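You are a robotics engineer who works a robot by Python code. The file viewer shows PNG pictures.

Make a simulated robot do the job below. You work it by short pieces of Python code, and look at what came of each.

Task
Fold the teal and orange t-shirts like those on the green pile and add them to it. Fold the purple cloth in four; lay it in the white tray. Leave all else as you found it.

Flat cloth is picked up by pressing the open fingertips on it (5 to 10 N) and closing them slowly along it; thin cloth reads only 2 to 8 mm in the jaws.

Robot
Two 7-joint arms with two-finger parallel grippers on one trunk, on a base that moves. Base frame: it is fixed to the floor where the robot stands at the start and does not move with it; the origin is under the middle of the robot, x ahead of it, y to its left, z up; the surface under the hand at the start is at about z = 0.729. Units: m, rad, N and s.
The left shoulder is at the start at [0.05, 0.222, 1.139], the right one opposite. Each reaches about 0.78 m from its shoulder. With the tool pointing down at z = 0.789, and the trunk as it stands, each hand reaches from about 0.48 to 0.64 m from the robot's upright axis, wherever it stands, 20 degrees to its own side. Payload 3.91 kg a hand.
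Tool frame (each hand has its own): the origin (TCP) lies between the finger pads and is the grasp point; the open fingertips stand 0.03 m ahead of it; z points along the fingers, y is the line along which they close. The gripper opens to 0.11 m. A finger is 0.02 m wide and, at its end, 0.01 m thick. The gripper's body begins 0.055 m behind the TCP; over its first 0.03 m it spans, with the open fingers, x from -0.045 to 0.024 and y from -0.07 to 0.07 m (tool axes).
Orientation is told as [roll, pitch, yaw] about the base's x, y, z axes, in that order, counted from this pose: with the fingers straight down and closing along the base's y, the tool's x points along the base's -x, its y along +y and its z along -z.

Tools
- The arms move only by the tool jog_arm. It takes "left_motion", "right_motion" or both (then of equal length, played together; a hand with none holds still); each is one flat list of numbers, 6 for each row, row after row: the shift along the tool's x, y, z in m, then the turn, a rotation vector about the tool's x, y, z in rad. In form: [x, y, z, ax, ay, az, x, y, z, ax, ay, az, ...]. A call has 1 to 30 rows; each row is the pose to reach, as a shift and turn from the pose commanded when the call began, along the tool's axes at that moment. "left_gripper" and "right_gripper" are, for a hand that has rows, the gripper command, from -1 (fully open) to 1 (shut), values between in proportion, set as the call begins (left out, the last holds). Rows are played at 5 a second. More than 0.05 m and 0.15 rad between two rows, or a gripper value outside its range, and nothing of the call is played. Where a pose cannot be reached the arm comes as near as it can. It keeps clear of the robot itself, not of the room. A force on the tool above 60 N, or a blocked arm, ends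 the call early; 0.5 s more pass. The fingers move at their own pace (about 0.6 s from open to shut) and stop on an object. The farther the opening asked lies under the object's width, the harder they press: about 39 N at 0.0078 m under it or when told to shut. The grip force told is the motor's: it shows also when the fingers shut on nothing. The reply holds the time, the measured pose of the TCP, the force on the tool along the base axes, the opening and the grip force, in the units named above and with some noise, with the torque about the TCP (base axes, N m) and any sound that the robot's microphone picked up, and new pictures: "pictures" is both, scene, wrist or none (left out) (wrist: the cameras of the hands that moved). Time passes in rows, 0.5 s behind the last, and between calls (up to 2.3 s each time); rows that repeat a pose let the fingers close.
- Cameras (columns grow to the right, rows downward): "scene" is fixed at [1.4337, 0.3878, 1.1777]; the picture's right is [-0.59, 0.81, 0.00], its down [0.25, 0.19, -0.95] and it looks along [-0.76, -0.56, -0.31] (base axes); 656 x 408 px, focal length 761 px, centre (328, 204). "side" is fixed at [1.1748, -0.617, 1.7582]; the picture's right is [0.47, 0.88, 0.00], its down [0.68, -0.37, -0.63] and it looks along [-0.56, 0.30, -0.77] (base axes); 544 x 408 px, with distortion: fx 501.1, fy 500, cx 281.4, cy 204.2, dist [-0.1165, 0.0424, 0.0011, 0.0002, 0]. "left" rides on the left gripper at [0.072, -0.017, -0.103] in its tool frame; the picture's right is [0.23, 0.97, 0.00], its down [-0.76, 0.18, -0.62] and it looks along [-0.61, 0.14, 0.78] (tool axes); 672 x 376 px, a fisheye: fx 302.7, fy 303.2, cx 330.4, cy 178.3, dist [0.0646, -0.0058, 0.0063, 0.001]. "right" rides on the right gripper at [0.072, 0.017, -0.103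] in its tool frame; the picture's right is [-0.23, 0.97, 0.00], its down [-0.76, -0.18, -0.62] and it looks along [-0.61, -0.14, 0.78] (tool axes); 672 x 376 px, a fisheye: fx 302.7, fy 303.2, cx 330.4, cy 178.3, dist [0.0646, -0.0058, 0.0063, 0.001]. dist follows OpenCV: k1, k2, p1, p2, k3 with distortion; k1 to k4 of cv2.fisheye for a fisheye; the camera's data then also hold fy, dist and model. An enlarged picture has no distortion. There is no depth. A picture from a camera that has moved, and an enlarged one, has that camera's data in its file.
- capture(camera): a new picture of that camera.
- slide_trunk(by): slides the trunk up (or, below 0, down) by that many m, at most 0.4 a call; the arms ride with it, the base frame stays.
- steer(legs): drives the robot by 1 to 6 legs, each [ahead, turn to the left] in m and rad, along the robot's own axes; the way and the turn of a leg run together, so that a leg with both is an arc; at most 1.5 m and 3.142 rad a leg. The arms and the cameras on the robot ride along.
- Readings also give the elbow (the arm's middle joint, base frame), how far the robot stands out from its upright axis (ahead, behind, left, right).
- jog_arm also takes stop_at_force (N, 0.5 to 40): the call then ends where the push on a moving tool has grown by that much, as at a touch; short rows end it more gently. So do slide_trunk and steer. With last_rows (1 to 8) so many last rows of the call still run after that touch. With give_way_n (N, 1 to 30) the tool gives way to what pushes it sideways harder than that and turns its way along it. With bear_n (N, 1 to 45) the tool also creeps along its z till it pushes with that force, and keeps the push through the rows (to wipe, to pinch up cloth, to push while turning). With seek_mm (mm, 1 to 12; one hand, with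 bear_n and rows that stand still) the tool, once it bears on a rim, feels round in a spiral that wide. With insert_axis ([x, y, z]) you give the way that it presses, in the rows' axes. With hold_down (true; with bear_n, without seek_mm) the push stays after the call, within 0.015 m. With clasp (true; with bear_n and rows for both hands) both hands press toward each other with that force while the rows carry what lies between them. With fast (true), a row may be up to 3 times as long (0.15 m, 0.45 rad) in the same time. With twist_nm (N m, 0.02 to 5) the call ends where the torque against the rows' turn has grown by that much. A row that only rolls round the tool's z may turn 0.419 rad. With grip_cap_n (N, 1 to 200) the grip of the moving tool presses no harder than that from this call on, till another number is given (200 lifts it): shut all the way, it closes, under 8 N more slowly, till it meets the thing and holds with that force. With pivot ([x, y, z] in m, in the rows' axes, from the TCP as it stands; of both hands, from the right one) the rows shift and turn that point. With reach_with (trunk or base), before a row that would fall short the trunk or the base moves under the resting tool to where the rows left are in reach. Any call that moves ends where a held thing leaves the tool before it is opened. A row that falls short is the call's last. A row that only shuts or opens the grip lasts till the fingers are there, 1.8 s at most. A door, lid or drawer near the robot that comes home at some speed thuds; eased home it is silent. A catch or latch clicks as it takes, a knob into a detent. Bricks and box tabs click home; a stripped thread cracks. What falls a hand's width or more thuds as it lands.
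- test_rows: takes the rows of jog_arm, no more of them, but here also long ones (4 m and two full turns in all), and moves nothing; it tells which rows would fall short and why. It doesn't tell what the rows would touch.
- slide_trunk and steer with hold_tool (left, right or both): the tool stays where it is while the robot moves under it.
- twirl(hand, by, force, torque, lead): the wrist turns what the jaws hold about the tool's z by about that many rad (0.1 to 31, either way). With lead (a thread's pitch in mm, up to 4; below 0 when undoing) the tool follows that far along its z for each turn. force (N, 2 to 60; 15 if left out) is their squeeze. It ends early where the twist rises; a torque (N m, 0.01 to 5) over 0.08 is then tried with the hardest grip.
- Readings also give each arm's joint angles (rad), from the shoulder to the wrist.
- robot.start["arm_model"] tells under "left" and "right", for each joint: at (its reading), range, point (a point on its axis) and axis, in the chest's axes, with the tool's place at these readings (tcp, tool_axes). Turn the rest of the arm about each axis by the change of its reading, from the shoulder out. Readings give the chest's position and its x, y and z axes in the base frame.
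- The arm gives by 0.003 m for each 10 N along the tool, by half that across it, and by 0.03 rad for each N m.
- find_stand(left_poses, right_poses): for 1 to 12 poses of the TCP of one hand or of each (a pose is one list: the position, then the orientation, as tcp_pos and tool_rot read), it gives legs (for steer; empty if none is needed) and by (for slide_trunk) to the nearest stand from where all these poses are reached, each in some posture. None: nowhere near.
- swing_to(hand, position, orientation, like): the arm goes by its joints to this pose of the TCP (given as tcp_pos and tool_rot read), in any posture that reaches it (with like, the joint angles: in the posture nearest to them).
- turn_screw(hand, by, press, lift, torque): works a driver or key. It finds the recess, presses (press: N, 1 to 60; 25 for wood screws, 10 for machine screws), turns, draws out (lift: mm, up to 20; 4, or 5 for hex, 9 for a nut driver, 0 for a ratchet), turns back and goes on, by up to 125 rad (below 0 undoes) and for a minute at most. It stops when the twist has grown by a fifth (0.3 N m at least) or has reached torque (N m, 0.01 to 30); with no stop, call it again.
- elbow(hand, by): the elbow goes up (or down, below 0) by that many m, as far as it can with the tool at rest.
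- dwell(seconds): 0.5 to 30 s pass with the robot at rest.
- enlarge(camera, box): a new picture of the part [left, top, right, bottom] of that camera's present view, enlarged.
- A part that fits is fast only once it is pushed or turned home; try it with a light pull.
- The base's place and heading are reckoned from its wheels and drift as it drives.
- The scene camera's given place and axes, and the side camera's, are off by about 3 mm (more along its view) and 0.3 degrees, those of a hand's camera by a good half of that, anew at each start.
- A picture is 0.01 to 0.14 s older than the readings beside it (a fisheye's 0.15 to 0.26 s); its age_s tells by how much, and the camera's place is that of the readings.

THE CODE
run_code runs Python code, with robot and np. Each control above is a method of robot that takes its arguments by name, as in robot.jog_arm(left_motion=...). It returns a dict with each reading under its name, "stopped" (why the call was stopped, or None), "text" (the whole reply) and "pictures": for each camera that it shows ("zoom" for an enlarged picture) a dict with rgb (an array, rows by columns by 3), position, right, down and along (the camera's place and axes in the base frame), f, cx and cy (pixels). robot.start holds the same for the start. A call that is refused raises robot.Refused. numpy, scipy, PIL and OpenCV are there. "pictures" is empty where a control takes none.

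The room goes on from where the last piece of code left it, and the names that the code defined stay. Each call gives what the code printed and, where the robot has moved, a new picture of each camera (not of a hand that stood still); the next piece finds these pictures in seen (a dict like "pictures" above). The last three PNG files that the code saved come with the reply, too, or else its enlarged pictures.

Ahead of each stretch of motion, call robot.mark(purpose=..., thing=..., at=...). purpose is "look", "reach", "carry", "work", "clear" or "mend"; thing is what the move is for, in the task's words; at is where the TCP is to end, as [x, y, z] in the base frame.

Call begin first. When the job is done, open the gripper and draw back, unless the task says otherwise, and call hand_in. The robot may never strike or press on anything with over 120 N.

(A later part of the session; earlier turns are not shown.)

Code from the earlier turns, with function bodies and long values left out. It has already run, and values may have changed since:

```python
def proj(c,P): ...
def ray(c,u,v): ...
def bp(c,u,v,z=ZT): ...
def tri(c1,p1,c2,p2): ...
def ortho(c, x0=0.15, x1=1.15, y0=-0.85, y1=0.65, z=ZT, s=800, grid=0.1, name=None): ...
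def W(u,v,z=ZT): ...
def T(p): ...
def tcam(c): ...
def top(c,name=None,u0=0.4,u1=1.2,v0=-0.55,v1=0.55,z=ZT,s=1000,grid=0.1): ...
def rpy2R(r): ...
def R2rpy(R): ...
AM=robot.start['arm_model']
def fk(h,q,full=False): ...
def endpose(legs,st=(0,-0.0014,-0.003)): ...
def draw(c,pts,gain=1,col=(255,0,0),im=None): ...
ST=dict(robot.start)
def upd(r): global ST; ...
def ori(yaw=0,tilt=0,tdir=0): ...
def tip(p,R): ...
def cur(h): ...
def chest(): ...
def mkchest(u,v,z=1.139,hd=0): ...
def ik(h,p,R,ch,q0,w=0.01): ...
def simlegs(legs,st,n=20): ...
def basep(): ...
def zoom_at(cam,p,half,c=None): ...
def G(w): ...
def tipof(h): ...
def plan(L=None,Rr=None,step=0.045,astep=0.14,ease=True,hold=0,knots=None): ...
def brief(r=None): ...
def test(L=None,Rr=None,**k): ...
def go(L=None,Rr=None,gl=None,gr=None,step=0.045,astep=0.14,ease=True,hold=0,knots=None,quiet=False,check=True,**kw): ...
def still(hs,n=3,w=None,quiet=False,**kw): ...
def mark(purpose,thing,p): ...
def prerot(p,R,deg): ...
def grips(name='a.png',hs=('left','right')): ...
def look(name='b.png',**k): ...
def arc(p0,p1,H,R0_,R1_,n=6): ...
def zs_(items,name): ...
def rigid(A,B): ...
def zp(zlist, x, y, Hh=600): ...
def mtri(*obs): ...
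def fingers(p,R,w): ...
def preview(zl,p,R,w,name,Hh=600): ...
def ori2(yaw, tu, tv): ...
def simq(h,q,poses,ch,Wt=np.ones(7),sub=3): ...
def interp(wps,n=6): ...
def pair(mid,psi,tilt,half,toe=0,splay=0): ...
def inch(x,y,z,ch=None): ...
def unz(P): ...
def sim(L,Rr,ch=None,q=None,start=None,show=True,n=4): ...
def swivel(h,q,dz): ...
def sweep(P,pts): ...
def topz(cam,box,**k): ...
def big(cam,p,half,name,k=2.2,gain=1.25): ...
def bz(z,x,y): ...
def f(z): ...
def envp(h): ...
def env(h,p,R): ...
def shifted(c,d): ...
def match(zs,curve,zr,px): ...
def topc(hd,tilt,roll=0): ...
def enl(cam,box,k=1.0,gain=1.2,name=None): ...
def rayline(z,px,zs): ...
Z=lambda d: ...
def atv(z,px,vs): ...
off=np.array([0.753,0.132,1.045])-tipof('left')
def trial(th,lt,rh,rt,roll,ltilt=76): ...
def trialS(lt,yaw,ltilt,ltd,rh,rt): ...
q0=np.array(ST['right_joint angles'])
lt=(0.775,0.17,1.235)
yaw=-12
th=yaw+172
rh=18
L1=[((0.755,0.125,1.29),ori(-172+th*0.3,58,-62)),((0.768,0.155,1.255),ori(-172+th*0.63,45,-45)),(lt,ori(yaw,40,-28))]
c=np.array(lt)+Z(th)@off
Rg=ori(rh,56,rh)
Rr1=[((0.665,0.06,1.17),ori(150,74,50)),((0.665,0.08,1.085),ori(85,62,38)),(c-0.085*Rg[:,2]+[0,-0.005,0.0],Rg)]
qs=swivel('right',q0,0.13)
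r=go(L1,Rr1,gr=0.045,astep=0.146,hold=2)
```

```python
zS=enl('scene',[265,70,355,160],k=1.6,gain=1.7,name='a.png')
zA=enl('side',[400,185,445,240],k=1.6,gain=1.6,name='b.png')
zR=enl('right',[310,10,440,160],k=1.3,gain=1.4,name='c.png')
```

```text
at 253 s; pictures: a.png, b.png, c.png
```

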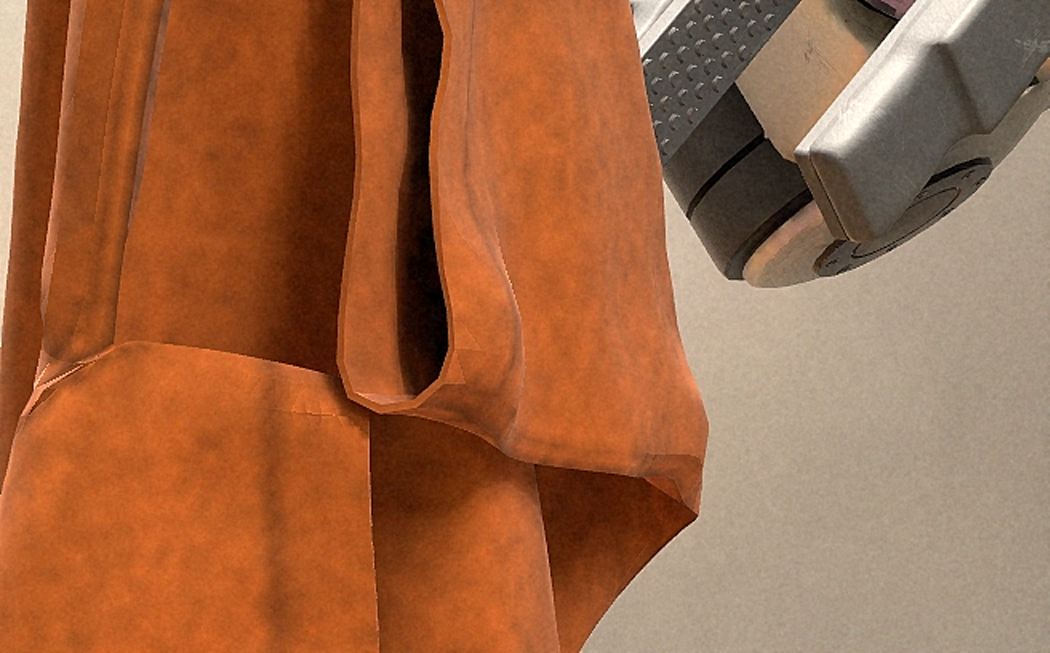

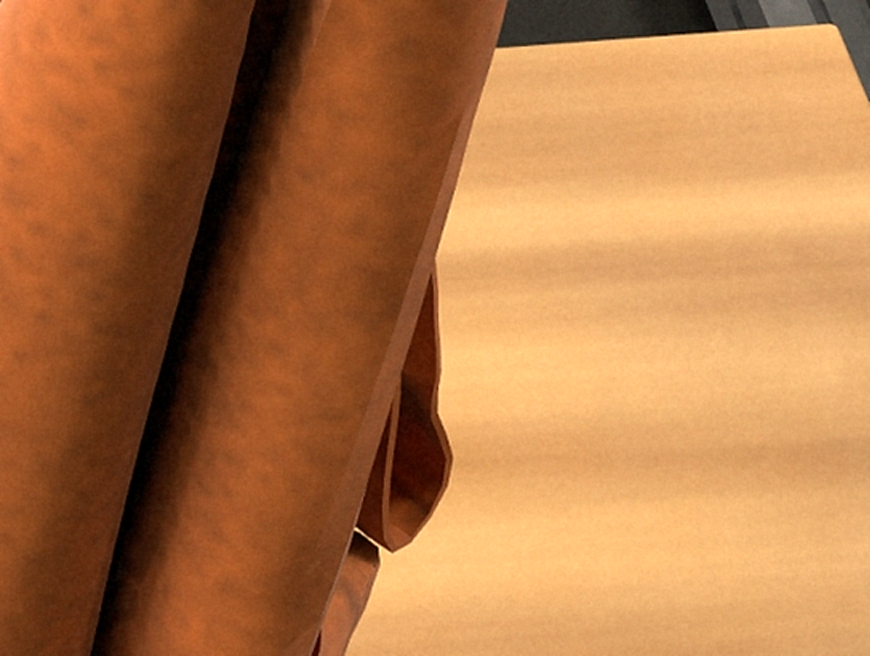

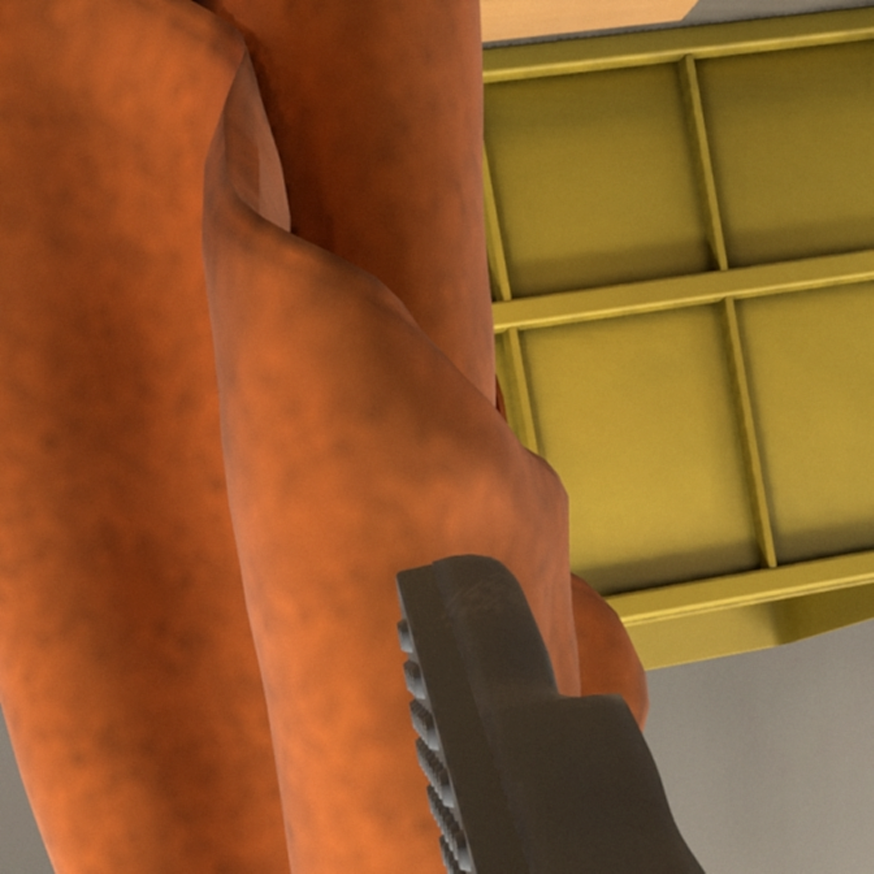

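```python
zA2=shifted(zA,(0.0,0.0085)); zS2=shifted(zS,(0.0,0.0085))
C1=mtri(bz(zA2,393,550),bz(zS2,385,410)); print('corner',C1)
print('bend',mtri(bz(zS2,515,455),bz(zR,548,462)))
print('kink',mtri(bz(zS2,697,515),bz(zR,245,42)),mtri(bz(zS2,690,470),bz(zR,235,200)))
print('cuff top',mtri(bz(zA2,378,550),bz(zS2,368,385)))
print('outer bulge',mtri(bz(zA2,452,455),bz(zS2,452,340)))
Rl1=cur('left')[1]; g=tipof('left'); off1=C1[0]-g; print(off1)
for th,lt in [(75,(0.76,0.20,1.235)),(85,(0.75,0.20,1.225)),(75,(0.77,0.17,1.225))]:
    L1=[((g+lt)/2,Z(th/2)@Rl1),(lt,Z(th)@Rl1)]
    c=np.array(lt)+Z(th)@off1; print(th,c.round(3)); sim(L1,None,n=8)
    for rh in (0,-12): 
        Rg=ori(rh,56,rh); sim(None,[(c-0.06*Rg[:,2],Rg),(c+0.02*Rg[:,2],Rg)],n=8)
```

```text
corner (array([0.794, 0.207, 0.999]), [0.0016, 0.0016])
bend (array([0.759, 0.194, 0.981]), [0.0068, 0.0068])
kink (array([0.686, 0.131, 0.95 ]), [0.0073, 0.0073]) (array([0.691, 0.131, 0.96 ]), [0.0038, 0.0038])
cuff top (array([0.796, 0.203, 1.002]), [0.0021, 0.0021])
outer bulge (array([0.787, 0.215, 1.011]), [0.0005, 0.0005])
[ 0.019  0.037 -0.237]
75 [0.729 0.228 0.998]
left elbow v 0.290..0.447 zmin 1.277 err 0.0000 0.000 end q [ 2.17 -0.33 -1.64  0.52  1.35 -1.92  1.71] elb [0.479 0.29  1.294]
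right elbow v -0.161..-0.041 zmin 0.972 err 0.0000 0.000 end q [ 1.27  0.13 -1.36  1.74  0.31 -1.71  1.41] elb [ 0.552 -0.055  1.055]
right elbow v -0.155..-0.005 zmin 0.972 err 0.0000 0.000 end q [ 1.51  0.03 -1.6   1.61  0.55 -1.77  1.74] elb [ 0.562 -0.026  1.119]
85 [0.715 0.223 0.988]
left elbow v 0.282..0.447 zmin 1.277 err 0.0097 0.002 end q [ 2.2  -0.36 -1.83  0.5   1.54 -1.96  1.86] elb [0.475 0.282 1.295]
right elbow v -0.162..-0.050 zmin 0.971 err 0.0001 0.000 end q [ 1.35  0.16 -1.49  1.81  0.39 -1.7   1.55] elb [ 0.557 -0.065  1.077]
right elbow v -0.156..-0.008 zmin 0.971 err 0.0000 0.000 end q [ 1.55  0.05 -1.67  1.68  0.6  -1.77  1.83] elb [ 0.563 -0.03   1.129]
75 [0.739 0.198 0.988]
left elbow v 0.271..0.446 zmin 1.266 err 0.0200 0.073 end q [ 2.1  -0.4  -1.47  0.44  1.14 -1.94  1.7 ] elb [0.482 0.271 1.274]
right elbow v -0.165..-0.044 zmin 0.972 err 0.0000 0.000 end q [ 0.98  0.13 -1.08  1.8   0.05 -1.71  1.11] elb [ 0.519 -0.059  0.981]
right elbow v -0.159..-0.036 zmin 0.972 err 0.0001 0.000 end q [ 1.45  0.13 -1.57  1.68  0.49 -1.76  1.7 ] elb [ 0.562 -0.055  1.104]
at 253 s; pictures: none, as the robot has not moved
```

```python
ch=chest()
def feas(h,wps,q0):
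    P,Rt=fk(h,q0); R=ch[1]@Rt; s=(ch[0]+ch[1]@P+0.03*R[:,2],R)
    o=simq(h,q0,interp([s]+wps,4),ch); rg=np.array(AM[h]['range']); q=o[-1][0]
    return max(x[2] for x in o), float(np.min(np.minimum(q-rg[:,0],rg[:,1]-q))), q, o[-1][1]
ql=np.array(ST['left_joint angles']); qr=np.array(ST['right_joint angles'])
for u in (0.66,0.70,0.74):
  for v in (0.14,0.20,0.26,0.32):
    lt=np.array([u,v,1.22]); best=None
    for th in (70,80,90,100,110):
        e,m,q,el=feas('left',[((g+lt)/2,Z(th/2)@Rl1),(lt,Z(th)@Rl1)],ql)
        if e<0.003: best=th
        else: break
    if best is None: print(u,v,'none'); continue
    c=lt+Z(best)@off1; br=None
    for rh in (10,0,-10,-20,-30,-40):
        Rg=ori(rh,56,rh); e,m,q,el=feas('right',[(c-0.05*Rg[:,2],Rg),(c+0.02*Rg[:,2],Rg)],qr)
        if e<0.003: br=rh
        else: break
    print(u,v,'th',best,'rh',br,'rel',None if br is None else br-best-25)
```

```text
0.66 0.14 th 80 rh -40 rel -145
0.66 0.2 th 100 rh -40 rel -165
0.66 0.26 th 110 rh -20 rel -155
0.66 0.32 th 110 rh 0 rel -135
0.7 0.14 th 70 rh -40 rel -135
0.7 0.2 th 90 rh -40 rel -155
0.7 0.26 th 110 rh -20 rel -155
0.7 0.32 th 110 rh -10 rel -145
0.74 0.14 none
0.74 0.2 th 80 rh -40 rel -145
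0.74 0.26 th 100 rh -20 rel -145
0.74 0.32 th 110 rh -10 rel -145
at 253 s; pictures: none, as the robot has not moved
```

```python
th=102; lt=np.array([0.735,0.255,1.225]); c=lt+Z(th)@off1; Rg=ori(-10,60,-10)
L1=[((g+lt)/2+[0,0.01,0],Z(th/2)@Rl1),(lt,Z(th)@Rl1)]
pre=c-0.075*Rg[:,2]+[0,0.0,0.005]
Rr1=[((tipof('right')+pre)/2+[-0.012,0,0],ori(6,58,6)),(pre,Rg)]
q=sim(L1,Rr1,n=8); print(c,pre)
test(L1+[(lt,None)],Rr1+[(c+0.02*Rg[:,2],Rg)])
```

```text
left elbow v 0.286..0.450 zmin 1.278 err 0.0060 0.001 end q [ 2.27 -0.36 -2.27  0.46  1.95 -2.    1.99] elb [0.47  0.286 1.305]
right elbow v -0.168..0.045 zmin 0.969 err 0.0000 0.000 end q [ 1.74 -0.21 -1.67  1.78  0.82 -1.99  2.06] elb [0.545 0.045 1.186]
[0.695 0.266 0.988] [0.631 0.278 1.031]
{'left': 16, 'right': 16} every row is in reach
at 253 s; pictures: scene, side
```

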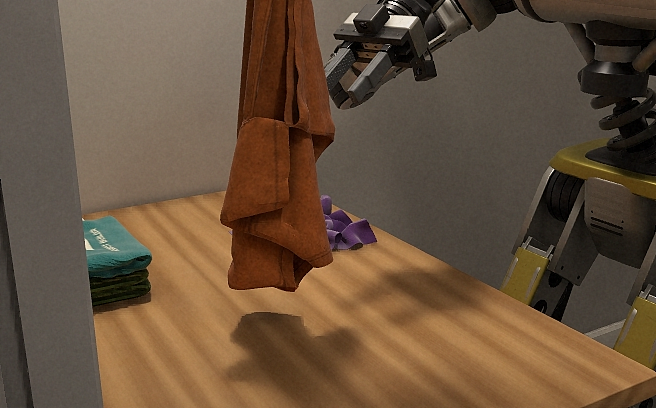

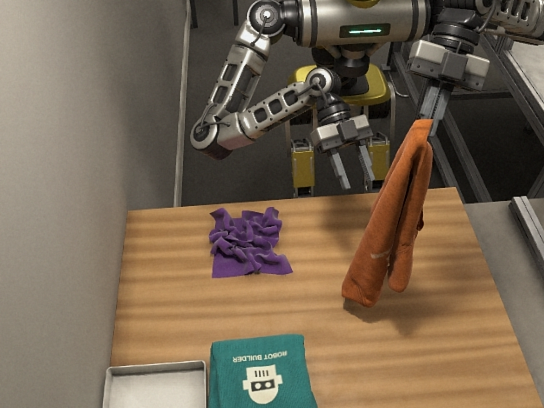

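```python
th=100; lt=np.array([0.735,0.255,1.225]); c=lt+Z(th)@off1; Rg=ori(0,68,0)
L1=[((g+lt)/2+[0,0.01,0],Z(th/2)@Rl1),(lt,Z(th)@Rl1)]
pre=np.array([0.635,0.245,1.01])
Rr1=[((tipof('right')+pre)/2+[-0.012,0,0],ori(12,62,12)),(pre,Rg)]
q=sim(L1,Rr1,n=8)
r=go(L1,Rr1,astep=0.12,hold=3)
zS=enl('scene',[330,40,520,260],k=1.8,gain=1.7,name='a.png')
zR=enl('right',[200,0,460,220],k=1.5,gain=1.3,name='c.png')
```

```text
left elbow v 0.283..0.451 zmin 1.277 err 0.0000 0.000 end q [ 2.25 -0.37 -2.21  0.43  1.88 -2.01  1.95] elb [0.472 0.283 1.3  ]
right elbow v -0.174..0.005 zmin 0.940 err 0.0000 0.000 end q [ 0.81 -0.09 -1.25  2.04 -0.44 -2.    1.07] elb [0.481 0.005 0.94 ]
left tip [0.735 0.255 1.225] w 0.0025 F [0.5 1.3 1. ] elb [0.475 0.288 1.298] q [ 2.23 -0.35 -2.1   0.43  1.76 -2.03  1.96]
right tip [0.635 0.245 1.01 ] w 0.045 F [-3.2 -1.8 -0.1] elb [0.484 0.004 0.942] q [ 0.82 -0.08 -1.26  2.04 -0.42 -2.01  1.08]
t 256.5 chest [0.206 0.171 1.139] hd 2.4
  >> ["left joints allow a turn about the tool's z of: [4.887, 0.0]", "right joints allow a turn about the tool's z of: [1.222, -4.014]"]
at 257 s; pictures: scene, right, left, side, a.png, c.png
```

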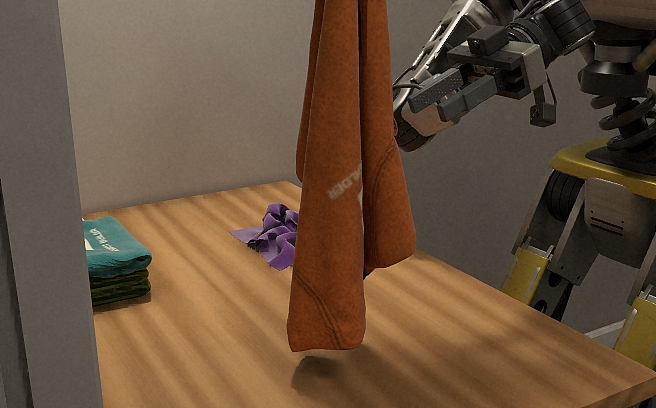

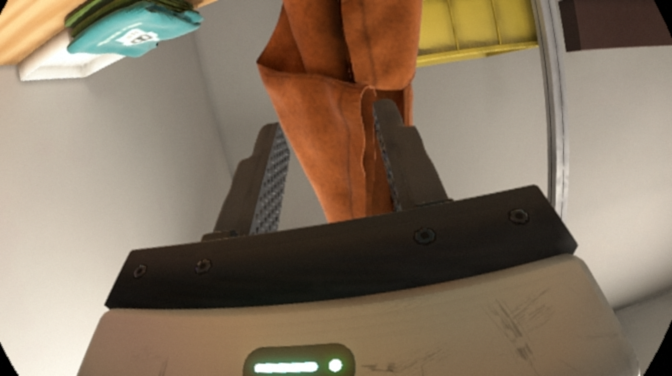

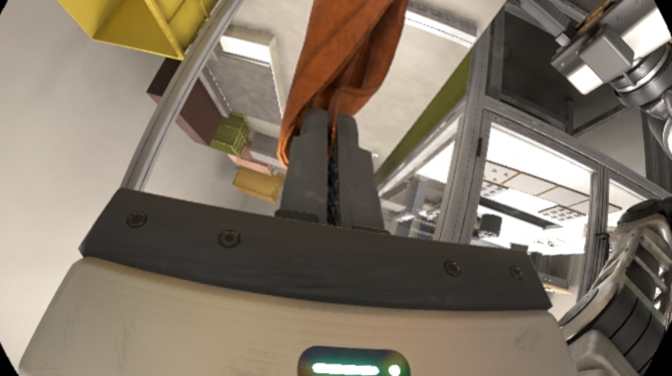

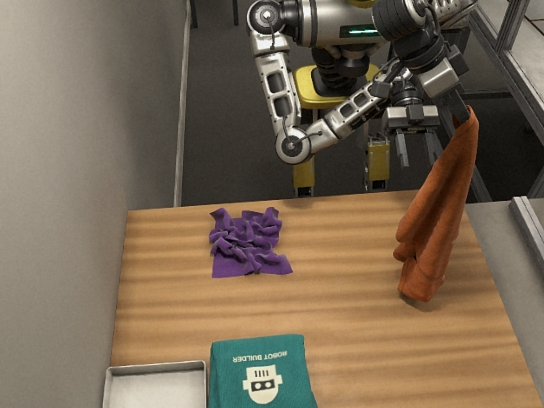

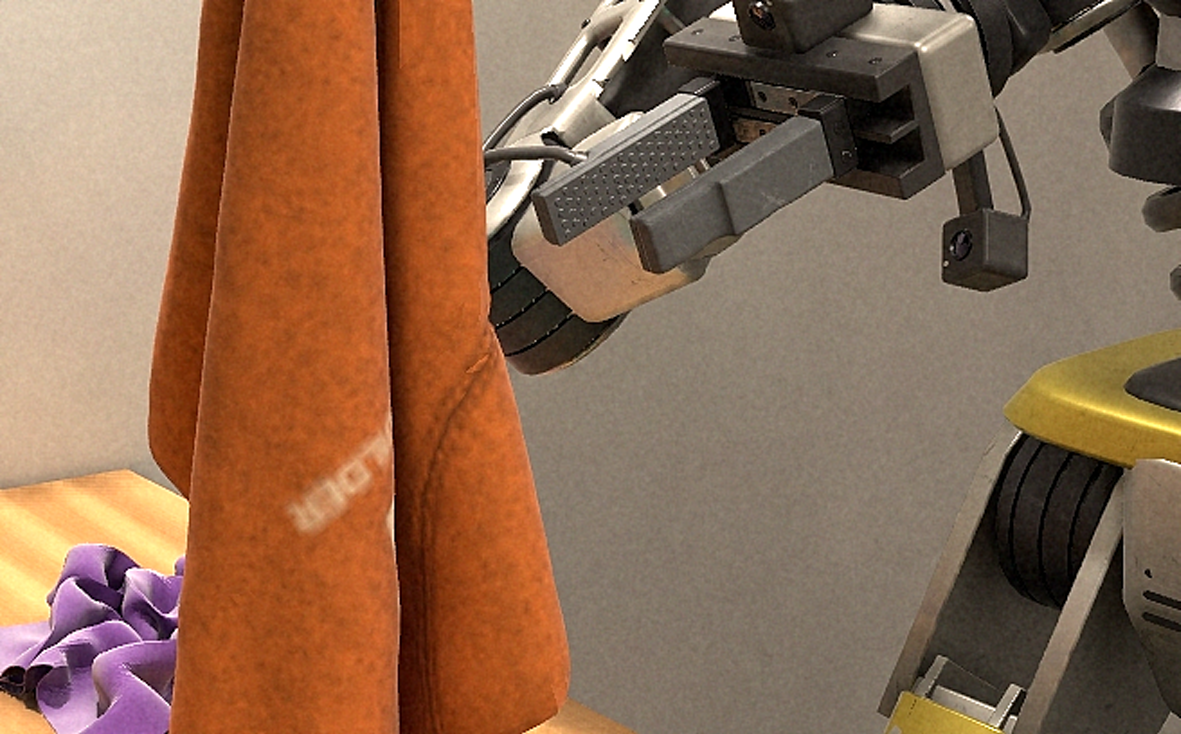

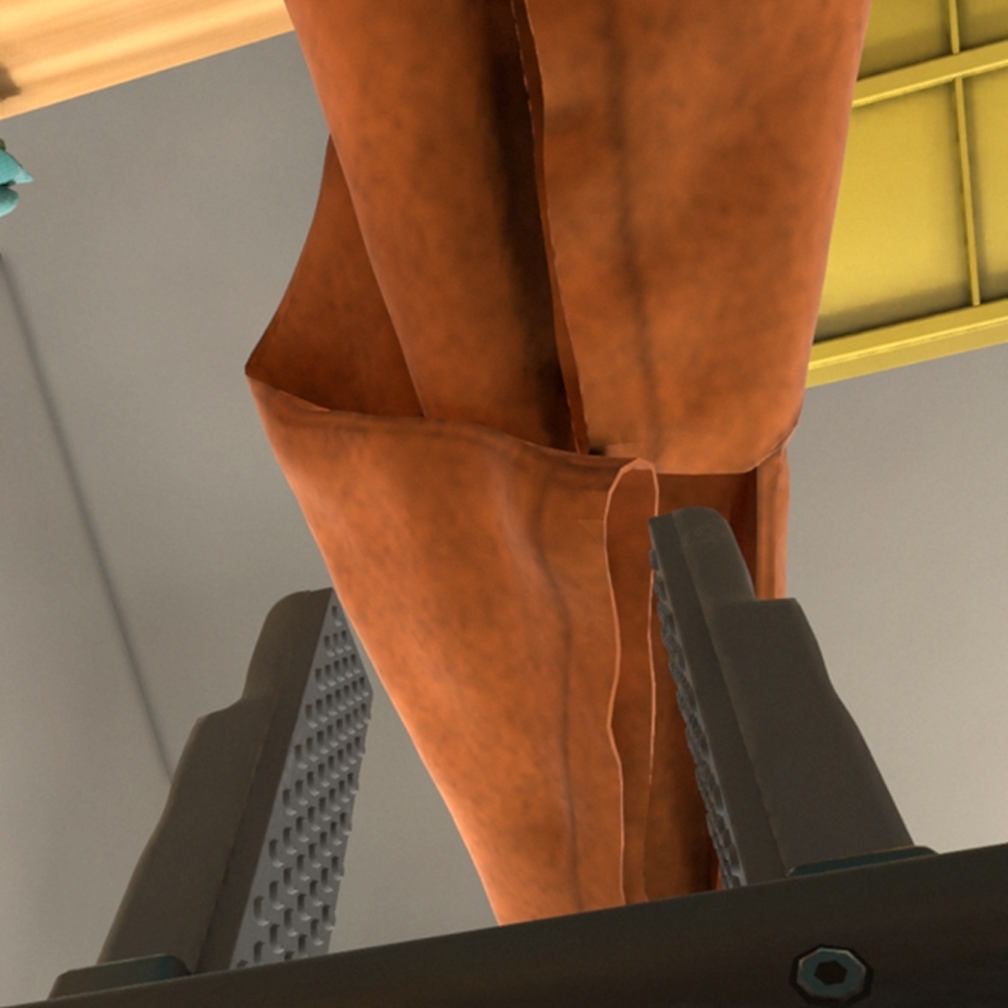

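```python
def atu(z,px,us):
    c,p=bz(z,*px); d=T(ray(c,*p)); o=T(c['position']); return np.array([(o+d*(u-o[0])/d[0]) for u in us]).round(3).tolist()
G_=lambda p:(lt+Z(th)@(np.array(p)-g)).round(3)
print('pred corner',G_(C1[0]),'bend',G_((0.759,0.194,0.981)),'kink',G_((0.688,0.131,0.955)),'bulge',G_((0.787,0.215,1.011)))
zR0=zR
for n,px in [('corner',(640,460)),('outer edge',(606,540)),('inner edge',(657,500)),('bend',(470,425)),('kink',(248,373)),('cuff top',(590,452)),('cuff top2',(745,472)),('armpit',(788,440))]:
    print(n,atu(zR,px,(0.68,0.70,0.72,0.76)))
zA=enl('side',[385,200,455,300],k=1.6,gain=1.5,name='b.png')
```

```text
pred corner [0.695 0.268 0.988] bend [0.714 0.235 0.97 ] kink [0.788 0.176 0.944] bulge [0.688 0.259 1.   ]
corner [[0.68, 0.271, 0.994], [0.7, 0.272, 0.994], [0.72, 0.273, 0.994], [0.76, 0.275, 0.994]]
outer edge [[0.68, 0.262, 1.007], [0.7, 0.262, 1.008], [0.72, 0.262, 1.01], [0.76, 0.262, 1.012]]
inner edge [[0.68, 0.273, 1.002], [0.7, 0.274, 1.003], [0.72, 0.275, 1.003], [0.76, 0.277, 1.005]]
bend [[0.68, 0.241, 0.981], [0.7, 0.239, 0.98], [0.72, 0.237, 0.979], [0.76, 0.233, 0.976]]
kink [[0.68, 0.203, 0.964], [0.7, 0.197, 0.96], [0.72, 0.191, 0.957], [0.76, 0.179, 0.951]]
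cuff top [[0.68, 0.262, 0.991], [0.7, 0.262, 0.99], [0.72, 0.262, 0.99], [0.76, 0.262, 0.989]]
cuff top2 [[0.68, 0.289, 1.0], [0.7, 0.292, 1.001], [0.72, 0.295, 1.001], [0.76, 0.3, 1.003]]
armpit [[0.68, 0.298, 0.996], [0.7, 0.301, 0.997], [0.72, 0.305, 0.997], [0.76, 0.312, 0.997]]
at 258 s; pictures: b.png
```

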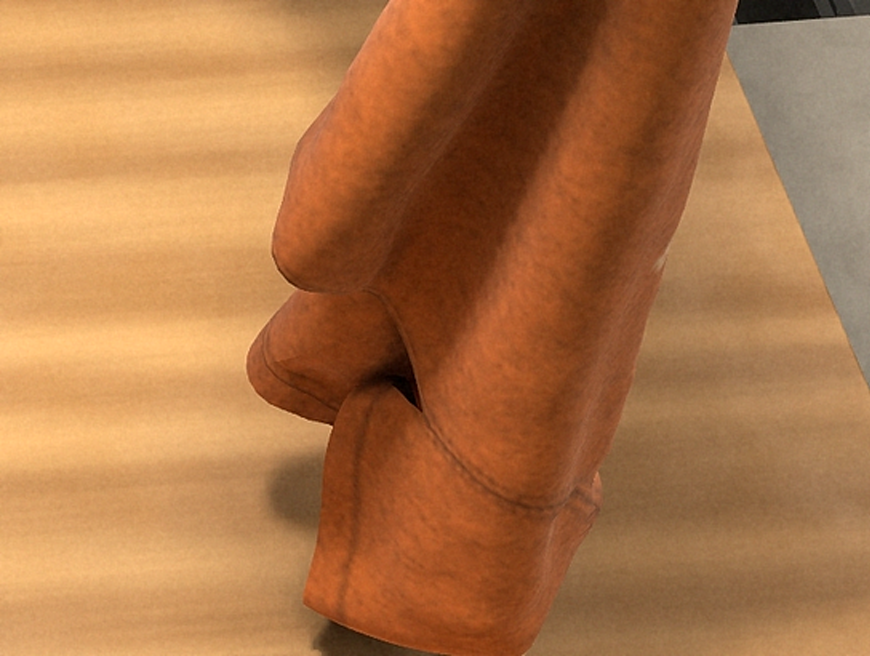

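```python
Rg=ori(-12,68,-12)
Rr1=[((0.668,0.272,1.026),Rg)]
sim(None,Rr1+[((0.712,0.257,1.010),Rg)],n=6)
mark('reach','orange t-shirt',(0.712,0.257,1.01))
r=go(None,Rr1,step=0.025,hold=1)
zR=enl('right',[230,20,430,200],k=1.5,gain=1.3,name='c.png')
```

```text
right elbow v 0.017..0.069 zmin 0.941 err 0.0000 0.000 end q [ 0.83 -0.24 -1.09  1.64 -0.55 -1.87  1.08] elb [0.478 0.049 0.954]
left tip [0.735 0.255 1.225] w 0.0025 F [0.7 1.3 0.3] elb [0.475 0.288 1.299] q [ 2.23 -0.35 -2.1   0.44  1.77 -2.03  1.96]
right tip [0.668 0.272 1.026] w 0.045 F [-3.7 -1.  -1.1] elb [0.471 0.069 0.958] q [ 0.83 -0.31 -1.15  1.7  -0.59 -2.01  1.06]
t 259.4 chest [0.206 0.171 1.139] hd 2.4
  >> ["right joints allow a turn about the tool's z of: [0.175, -4.014]"]
at 259 s; pictures: scene, right, side, c.png
```

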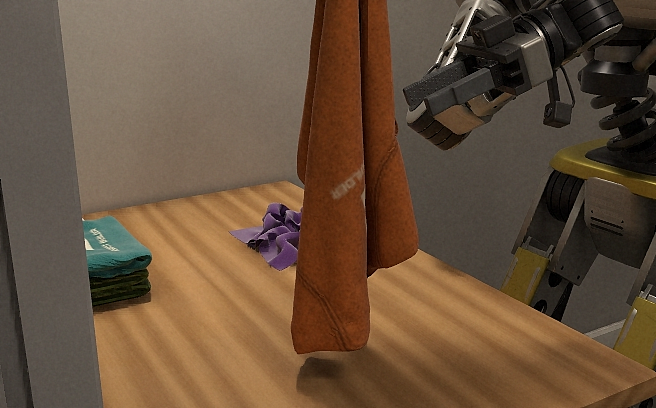

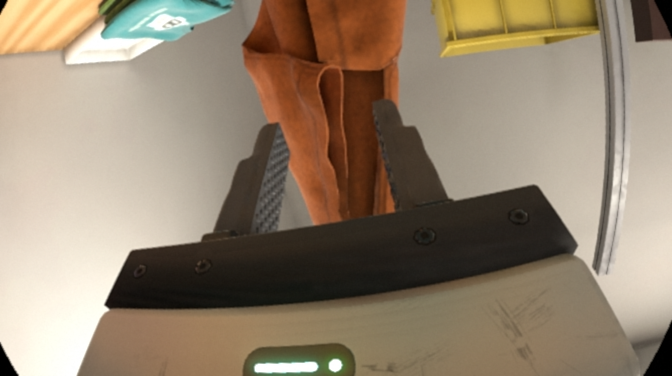

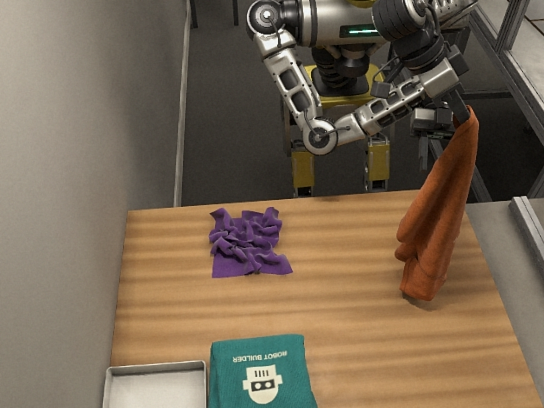

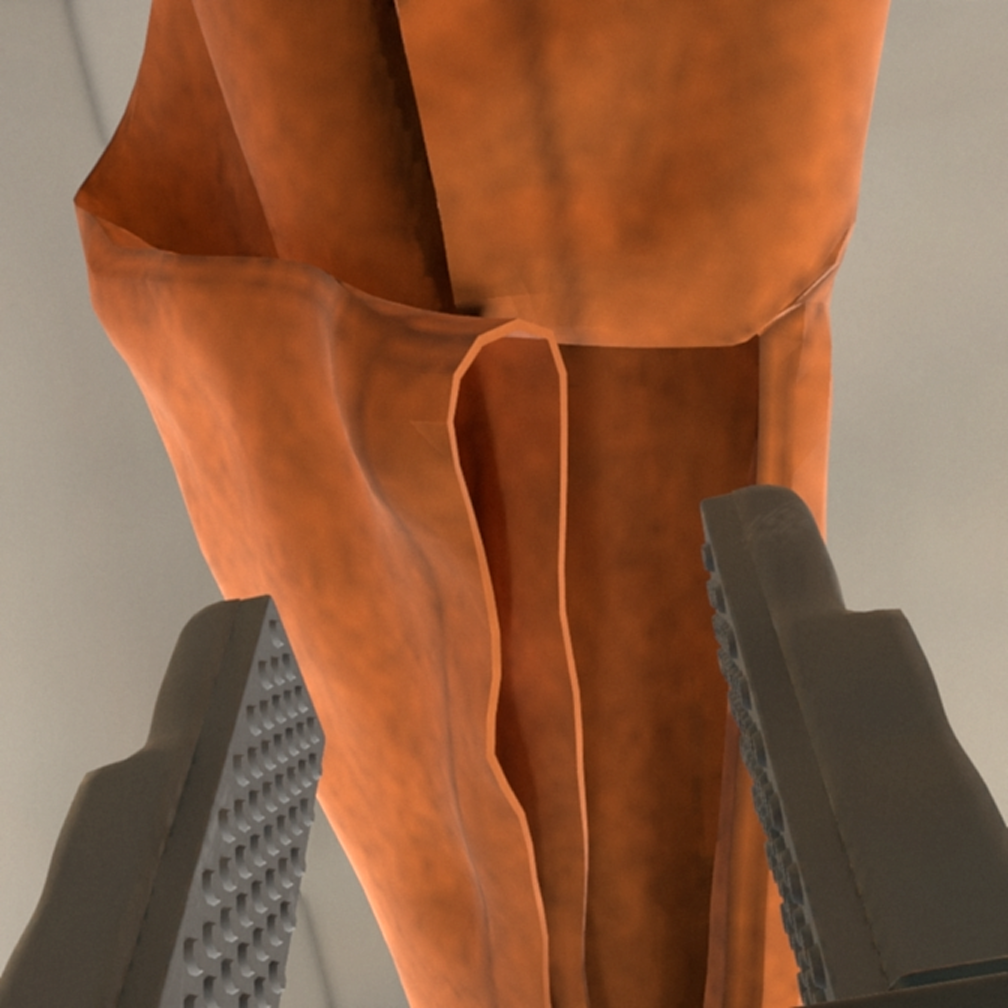

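```python
for n,a,b in [('corner',(640,459),(519,320)),('outer patch',(600,520),(443,422)),('outer edge',(610,730),(495,755)),('inner edge',(657,500),(563,385)),('bend',(470,425),(320,270)),('kink',(248,373),(78,202)),('cuff top',(590,452),(455,308)),('cuff top2',(745,472),(740,343)),('armpit',(790,435),(850,235))]:
    print(n,mtri(bz(zR0,*a),bz(zR,*b)))
p=(0.715,0.259,1.010); print(fingers(p,Rg,0.045).round(3))
```

```text
corner (array([0.701, 0.272, 0.994]), [0.0, 0.0])
outer patch (array([0.694, 0.262, 1.004]), [0.0001, 0.0001])
outer edge (array([0.704, 0.255, 1.049]), [0.0002, 0.0002])
inner edge (array([0.707, 0.274, 1.003]), [0.0002, 0.0002])
bend (array([0.726, 0.236, 0.978]), [0.0002, 0.0002])
kink (array([0.764, 0.177, 0.95 ]), [0.0002, 0.0002])
cuff top (array([0.707, 0.262, 0.99 ]), [0.0001, 0.0001])
cuff top2 (array([0.725, 0.295, 1.002]), [0.0, 0.0])
armpit (array([0.738, 0.31 , 0.993]), [0.003, 0.003])
[[[0.714 0.236 1.019]
  [0.707 0.238 1.001]
  [0.705 0.228 1.001]
  [0.712 0.226 1.019]]

 [[0.723 0.28  1.019]
  [0.716 0.282 1.001]
  [0.718 0.292 1.001]
  [0.725 0.29  1.019]]]
at 259 s; pictures: none, as the robot has not moved
```

```python
r=go(None,[((0.70,0.267,1.017),Rg),((0.721,0.261,1.012),Rg)],step=0.018)
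zR=enl('right',[230,40,430,220],k=1.3,gain=1.3,name='c.png')
```

```text
left tip [0.735 0.255 1.225] w 0.0025 F [0.5 1.5 0.4] elb [0.475 0.288 1.299] q [ 2.23 -0.35 -2.1   0.44  1.77 -2.03  1.96]
right tip [0.721 0.26  1.012] w 0.045 F [-4.  -2.1 -1.8] elb [0.479 0.052 0.956] q [ 0.84 -0.25 -1.08  1.6  -0.55 -1.84  1.09]
t 261.6 chest [0.206 0.171 1.139] hd 2.4
  >> ["right joints allow a turn about the tool's z of: [0.873, -5.236]"]
at 262 s; pictures: scene, right, side, c.png
```

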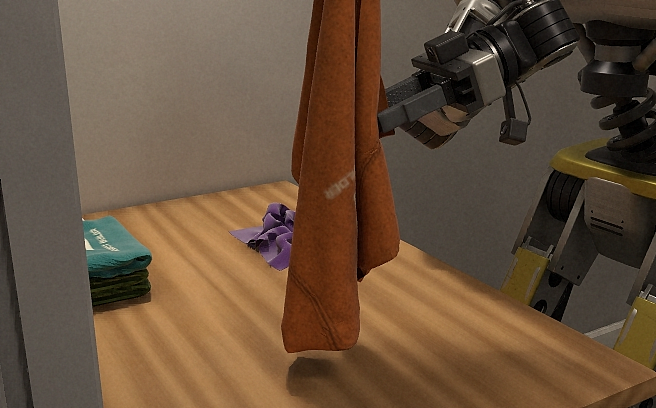

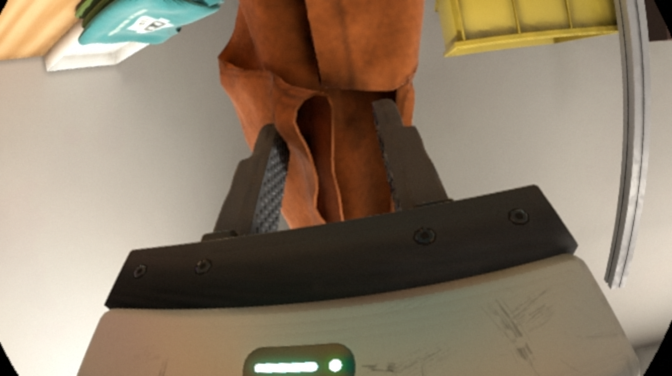

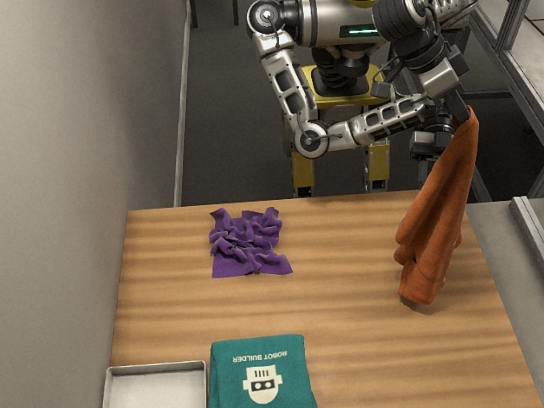

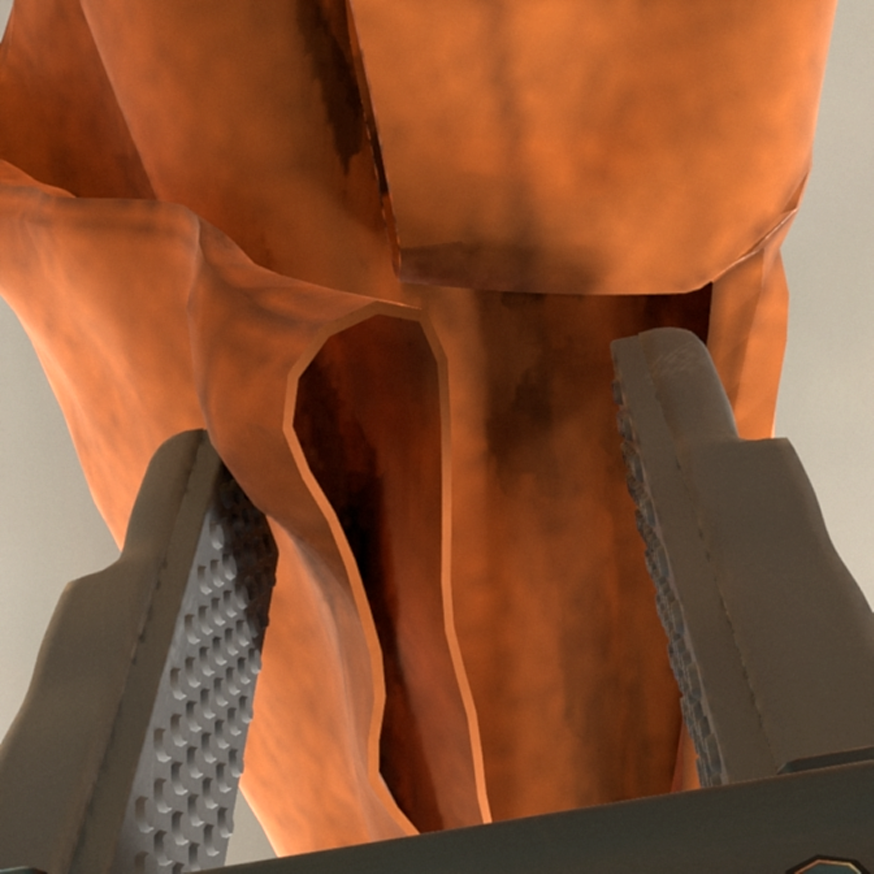

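```python
r=go(None,[((0.7225,0.252,1.010),Rg)],gr=0,step=0.004,ease=False,hold=3,grip_cap_n=35)
zR=enl('right',[230,40,430,220],k=1.3,gain=1.3,name='c.png')
```

```text
left tip [0.735 0.255 1.225] w 0.0025 F [0.5 1.4 0. ] elb [0.475 0.288 1.299] q [ 2.23 -0.35 -2.1   0.44  1.77 -2.03  1.96]
right tip [0.723 0.252 1.01 ] w 0.0034 F [-3.2 -1.7 -0.5] elb [0.479 0.047 0.954] q [ 0.83 -0.24 -1.07  1.62 -0.55 -1.84  1.08]
t 264.7 chest [0.206 0.171 1.139] hd 2.4
  >> ["right joints allow a turn about the tool's z of: [1.047, -5.236]"]
at 265 s; pictures: scene, right, side, c.png
```

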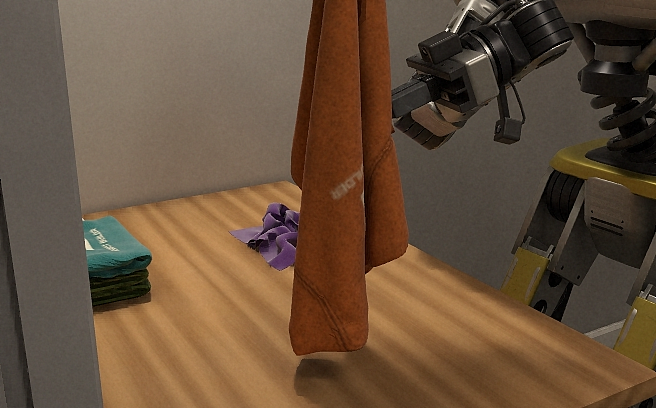

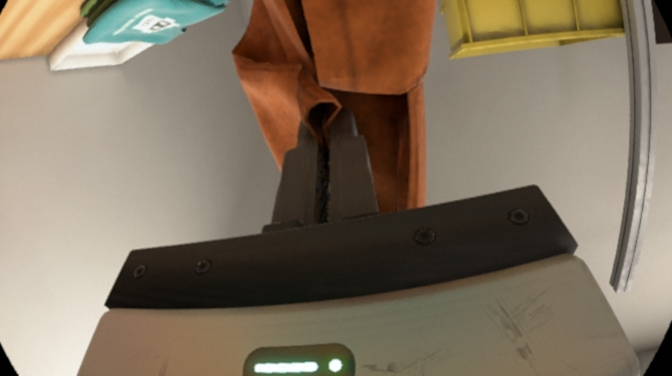

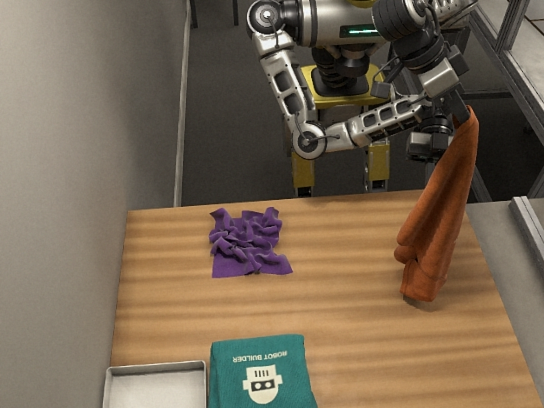

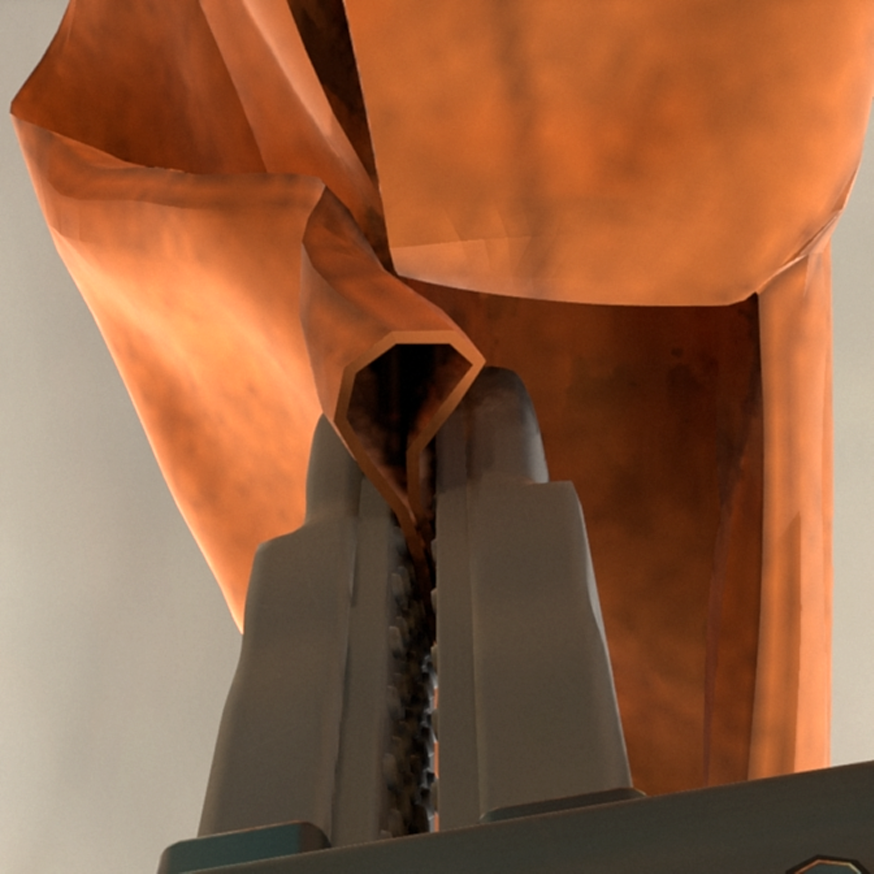

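```python
def yt(yaw,tilt,td): return ori(yaw,tilt,td)
LA=[((0.745,0.275,1.225),ori(45,40,35)),((0.76,0.30,1.22),ori(0,40,0)),((0.77,0.32,1.215),ori(-45,42,-10))]
RA=[((0.69,0.26,1.03),ori(-5,64,0)),((0.655,0.28,1.06),ori(0,60,15)),((0.625,0.30,1.095),ori(5,56,30))]
LB=[((0.785,0.36,1.205),ori(-100,43,-5)),((0.795,0.40,1.20),ori(-145,44,2)),((0.80,0.43,1.195),ori2(-180,42,14))]
RB=[((0.595,0.35,1.135),ori(8,54,48)),((0.572,0.395,1.17),ori(8,56,62)),((0.56,0.43,1.195),ori2(0,18,58))]
q=sim(LA,RA,n=8); q=sim(LB,RB,q=q,n=8)
LC=[((0.80,0.33,1.07),ori2(-180,40,5)),((0.80,0.18,0.90),ori2(-180,37,-14)),((0.795,0.03,0.738),ori2(-180,35,-28))]
RC=[((0.555,0.33,1.07),ori2(0,16,50)),((0.553,0.18,0.90),ori2(0,14,38)),((0.55,0.03,0.738),ori2(0,12,25))]
q=sim(LC,RC,q=q,n=8)
for a,b in zip(LA+LB+LC,RA+RB+RC): print(round(np.linalg.norm(np.array(a[0])-b[0]),3),end=' ')
test(LA,RA,astep=0.146)
```

```text
left elbow v 0.310..0.553 zmin 1.306 err 0.0000 0.000 end q [ 2.29  0.59 -1.79  1.53  1.67 -1.23  0.14] elb [0.437 0.553 1.306]
right elbow v 0.037..0.081 zmin 0.944 err 0.0000 0.000 end q [ 0.8  -0.37 -0.76  2.06 -0.07 -1.96  0.84] elb [0.465 0.081 0.959]
left elbow v 0.554..0.577 zmin 1.291 err 0.0000 0.000 end q [ 2.29  0.64 -1.93  1.48  1.48 -1.31 -2.47] elb [0.431 0.567 1.299]
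right elbow v 0.088..0.089 zmin 0.963 err 0.0000 0.000 end q [ 1.26 -0.4  -0.71  1.72  0.72 -1.61  1.73] elb [0.521 0.089 1.07 ]
left elbow v 0.319..0.565 zmin 1.030 err 0.0000 0.000 end q [ 1.21 -0.24 -1.99  0.73  0.9  -0.46 -1.48] elb [0.514 0.319 1.03 ]
right elbow v -0.277..0.079 zmin 0.910 err 0.0000 0.000 end q [ 0.12  0.93 -0.69  2.14  0.87 -1.08  0.91] elb [ 0.314 -0.277  0.953]
0.203 0.192 0.189 0.203 0.225 0.24 0.245 0.247 0.245 {'left': 17, 'right': 17} every row is in reach
at 265 s; pictures: scene, side
```

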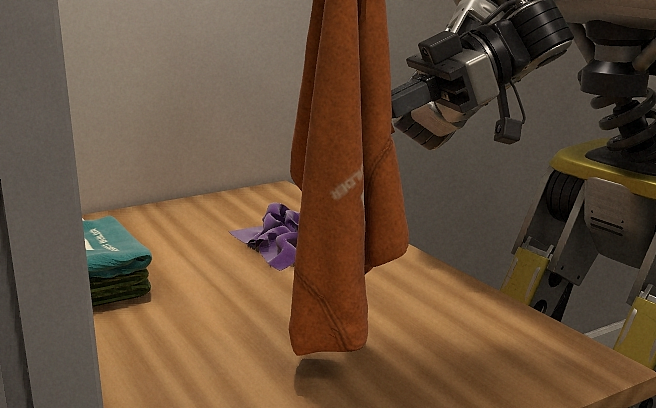

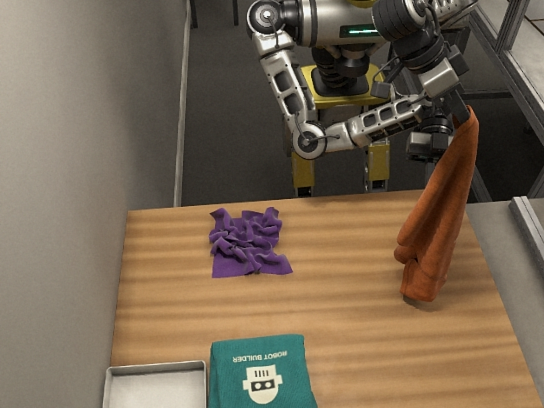

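```python
LA=[((0.745,0.26,1.225),ori(45,40,35)),((0.76,0.265,1.22),ori(0,40,0)),((0.77,0.27,1.215),ori(-45,42,-15))]
RA=[((0.69,0.25,1.03),ori(-5,64,0)),((0.655,0.25,1.06),ori(0,60,15)),((0.625,0.255,1.095),ori(5,56,30))]
LB=[((0.785,0.275,1.205),ori(-100,43,-15)),((0.792,0.28,1.20),ori(-145,44,-10)),((0.797,0.285,1.195),ori2(-180,44,0))]
RB=[((0.595,0.265,1.135),ori(8,54,45)),((0.572,0.275,1.17),ori(8,55,56)),((0.56,0.285,1.195),ori2(0,22,54))]
q=sim(LA,RA,n=8); q=sim(LB,RB,q=q,n=8)
mark('work','orange t-shirt',LB[-1][0])
r=go(LA,RA,astep=0.146,quiet=True)
r=go(LB,RB,astep=0.146,hold=2)
zA=enl('side',[380,40,544,330],k=2.0,name='b.png')
```

```text
left elbow v 0.308..0.527 zmin 1.310 err 0.0000 0.000 end q [ 2.26  0.49 -1.76  1.49  1.69 -1.21  0.21] elb [0.453 0.527 1.31 ]
right elbow v -0.054..0.050 zmin 0.937 err 0.0032 0.001 end q [ 1.22  0.11 -0.99  2.19  0.54 -1.86  1.43] elb [ 0.549 -0.054  1.047]
left elbow v 0.507..0.529 zmin 1.299 err 0.0000 0.000 end q [ 2.24  0.42 -1.82  1.45  1.53 -1.25 -2.12] elb [0.465 0.507 1.309]
right elbow v -0.052..0.013 zmin 1.048 err 0.0000 0.000 end q [ 1.22 -0.13 -0.52  2.11  0.92 -1.92  1.77] elb [0.545 0.013 1.055]
left tip [0.796 0.285 1.195] w 0.0025 F [-3.   1.   0.2] elb [0.463 0.506 1.313] q [ 2.26  0.41 -1.84  1.45  1.54 -1.23 -2.12]
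right tip [0.561 0.285 1.195] w 0.0031 F [ 2.2 -1.8 -2.2] elb [ 0.558 -0.032  1.082] q [ 1.32  0.03 -0.63  2.11  1.05 -1.75  1.87]
t 273.3 chest [0.206 0.171 1.14 ] hd 2.4
  >> ["left joints allow a turn about the tool's z of: [0.873, -5.061]", "right joints allow a turn about the tool's z of: [1.222, -5.061]"]
at 273 s; pictures: scene, right, left, side, b.png
```

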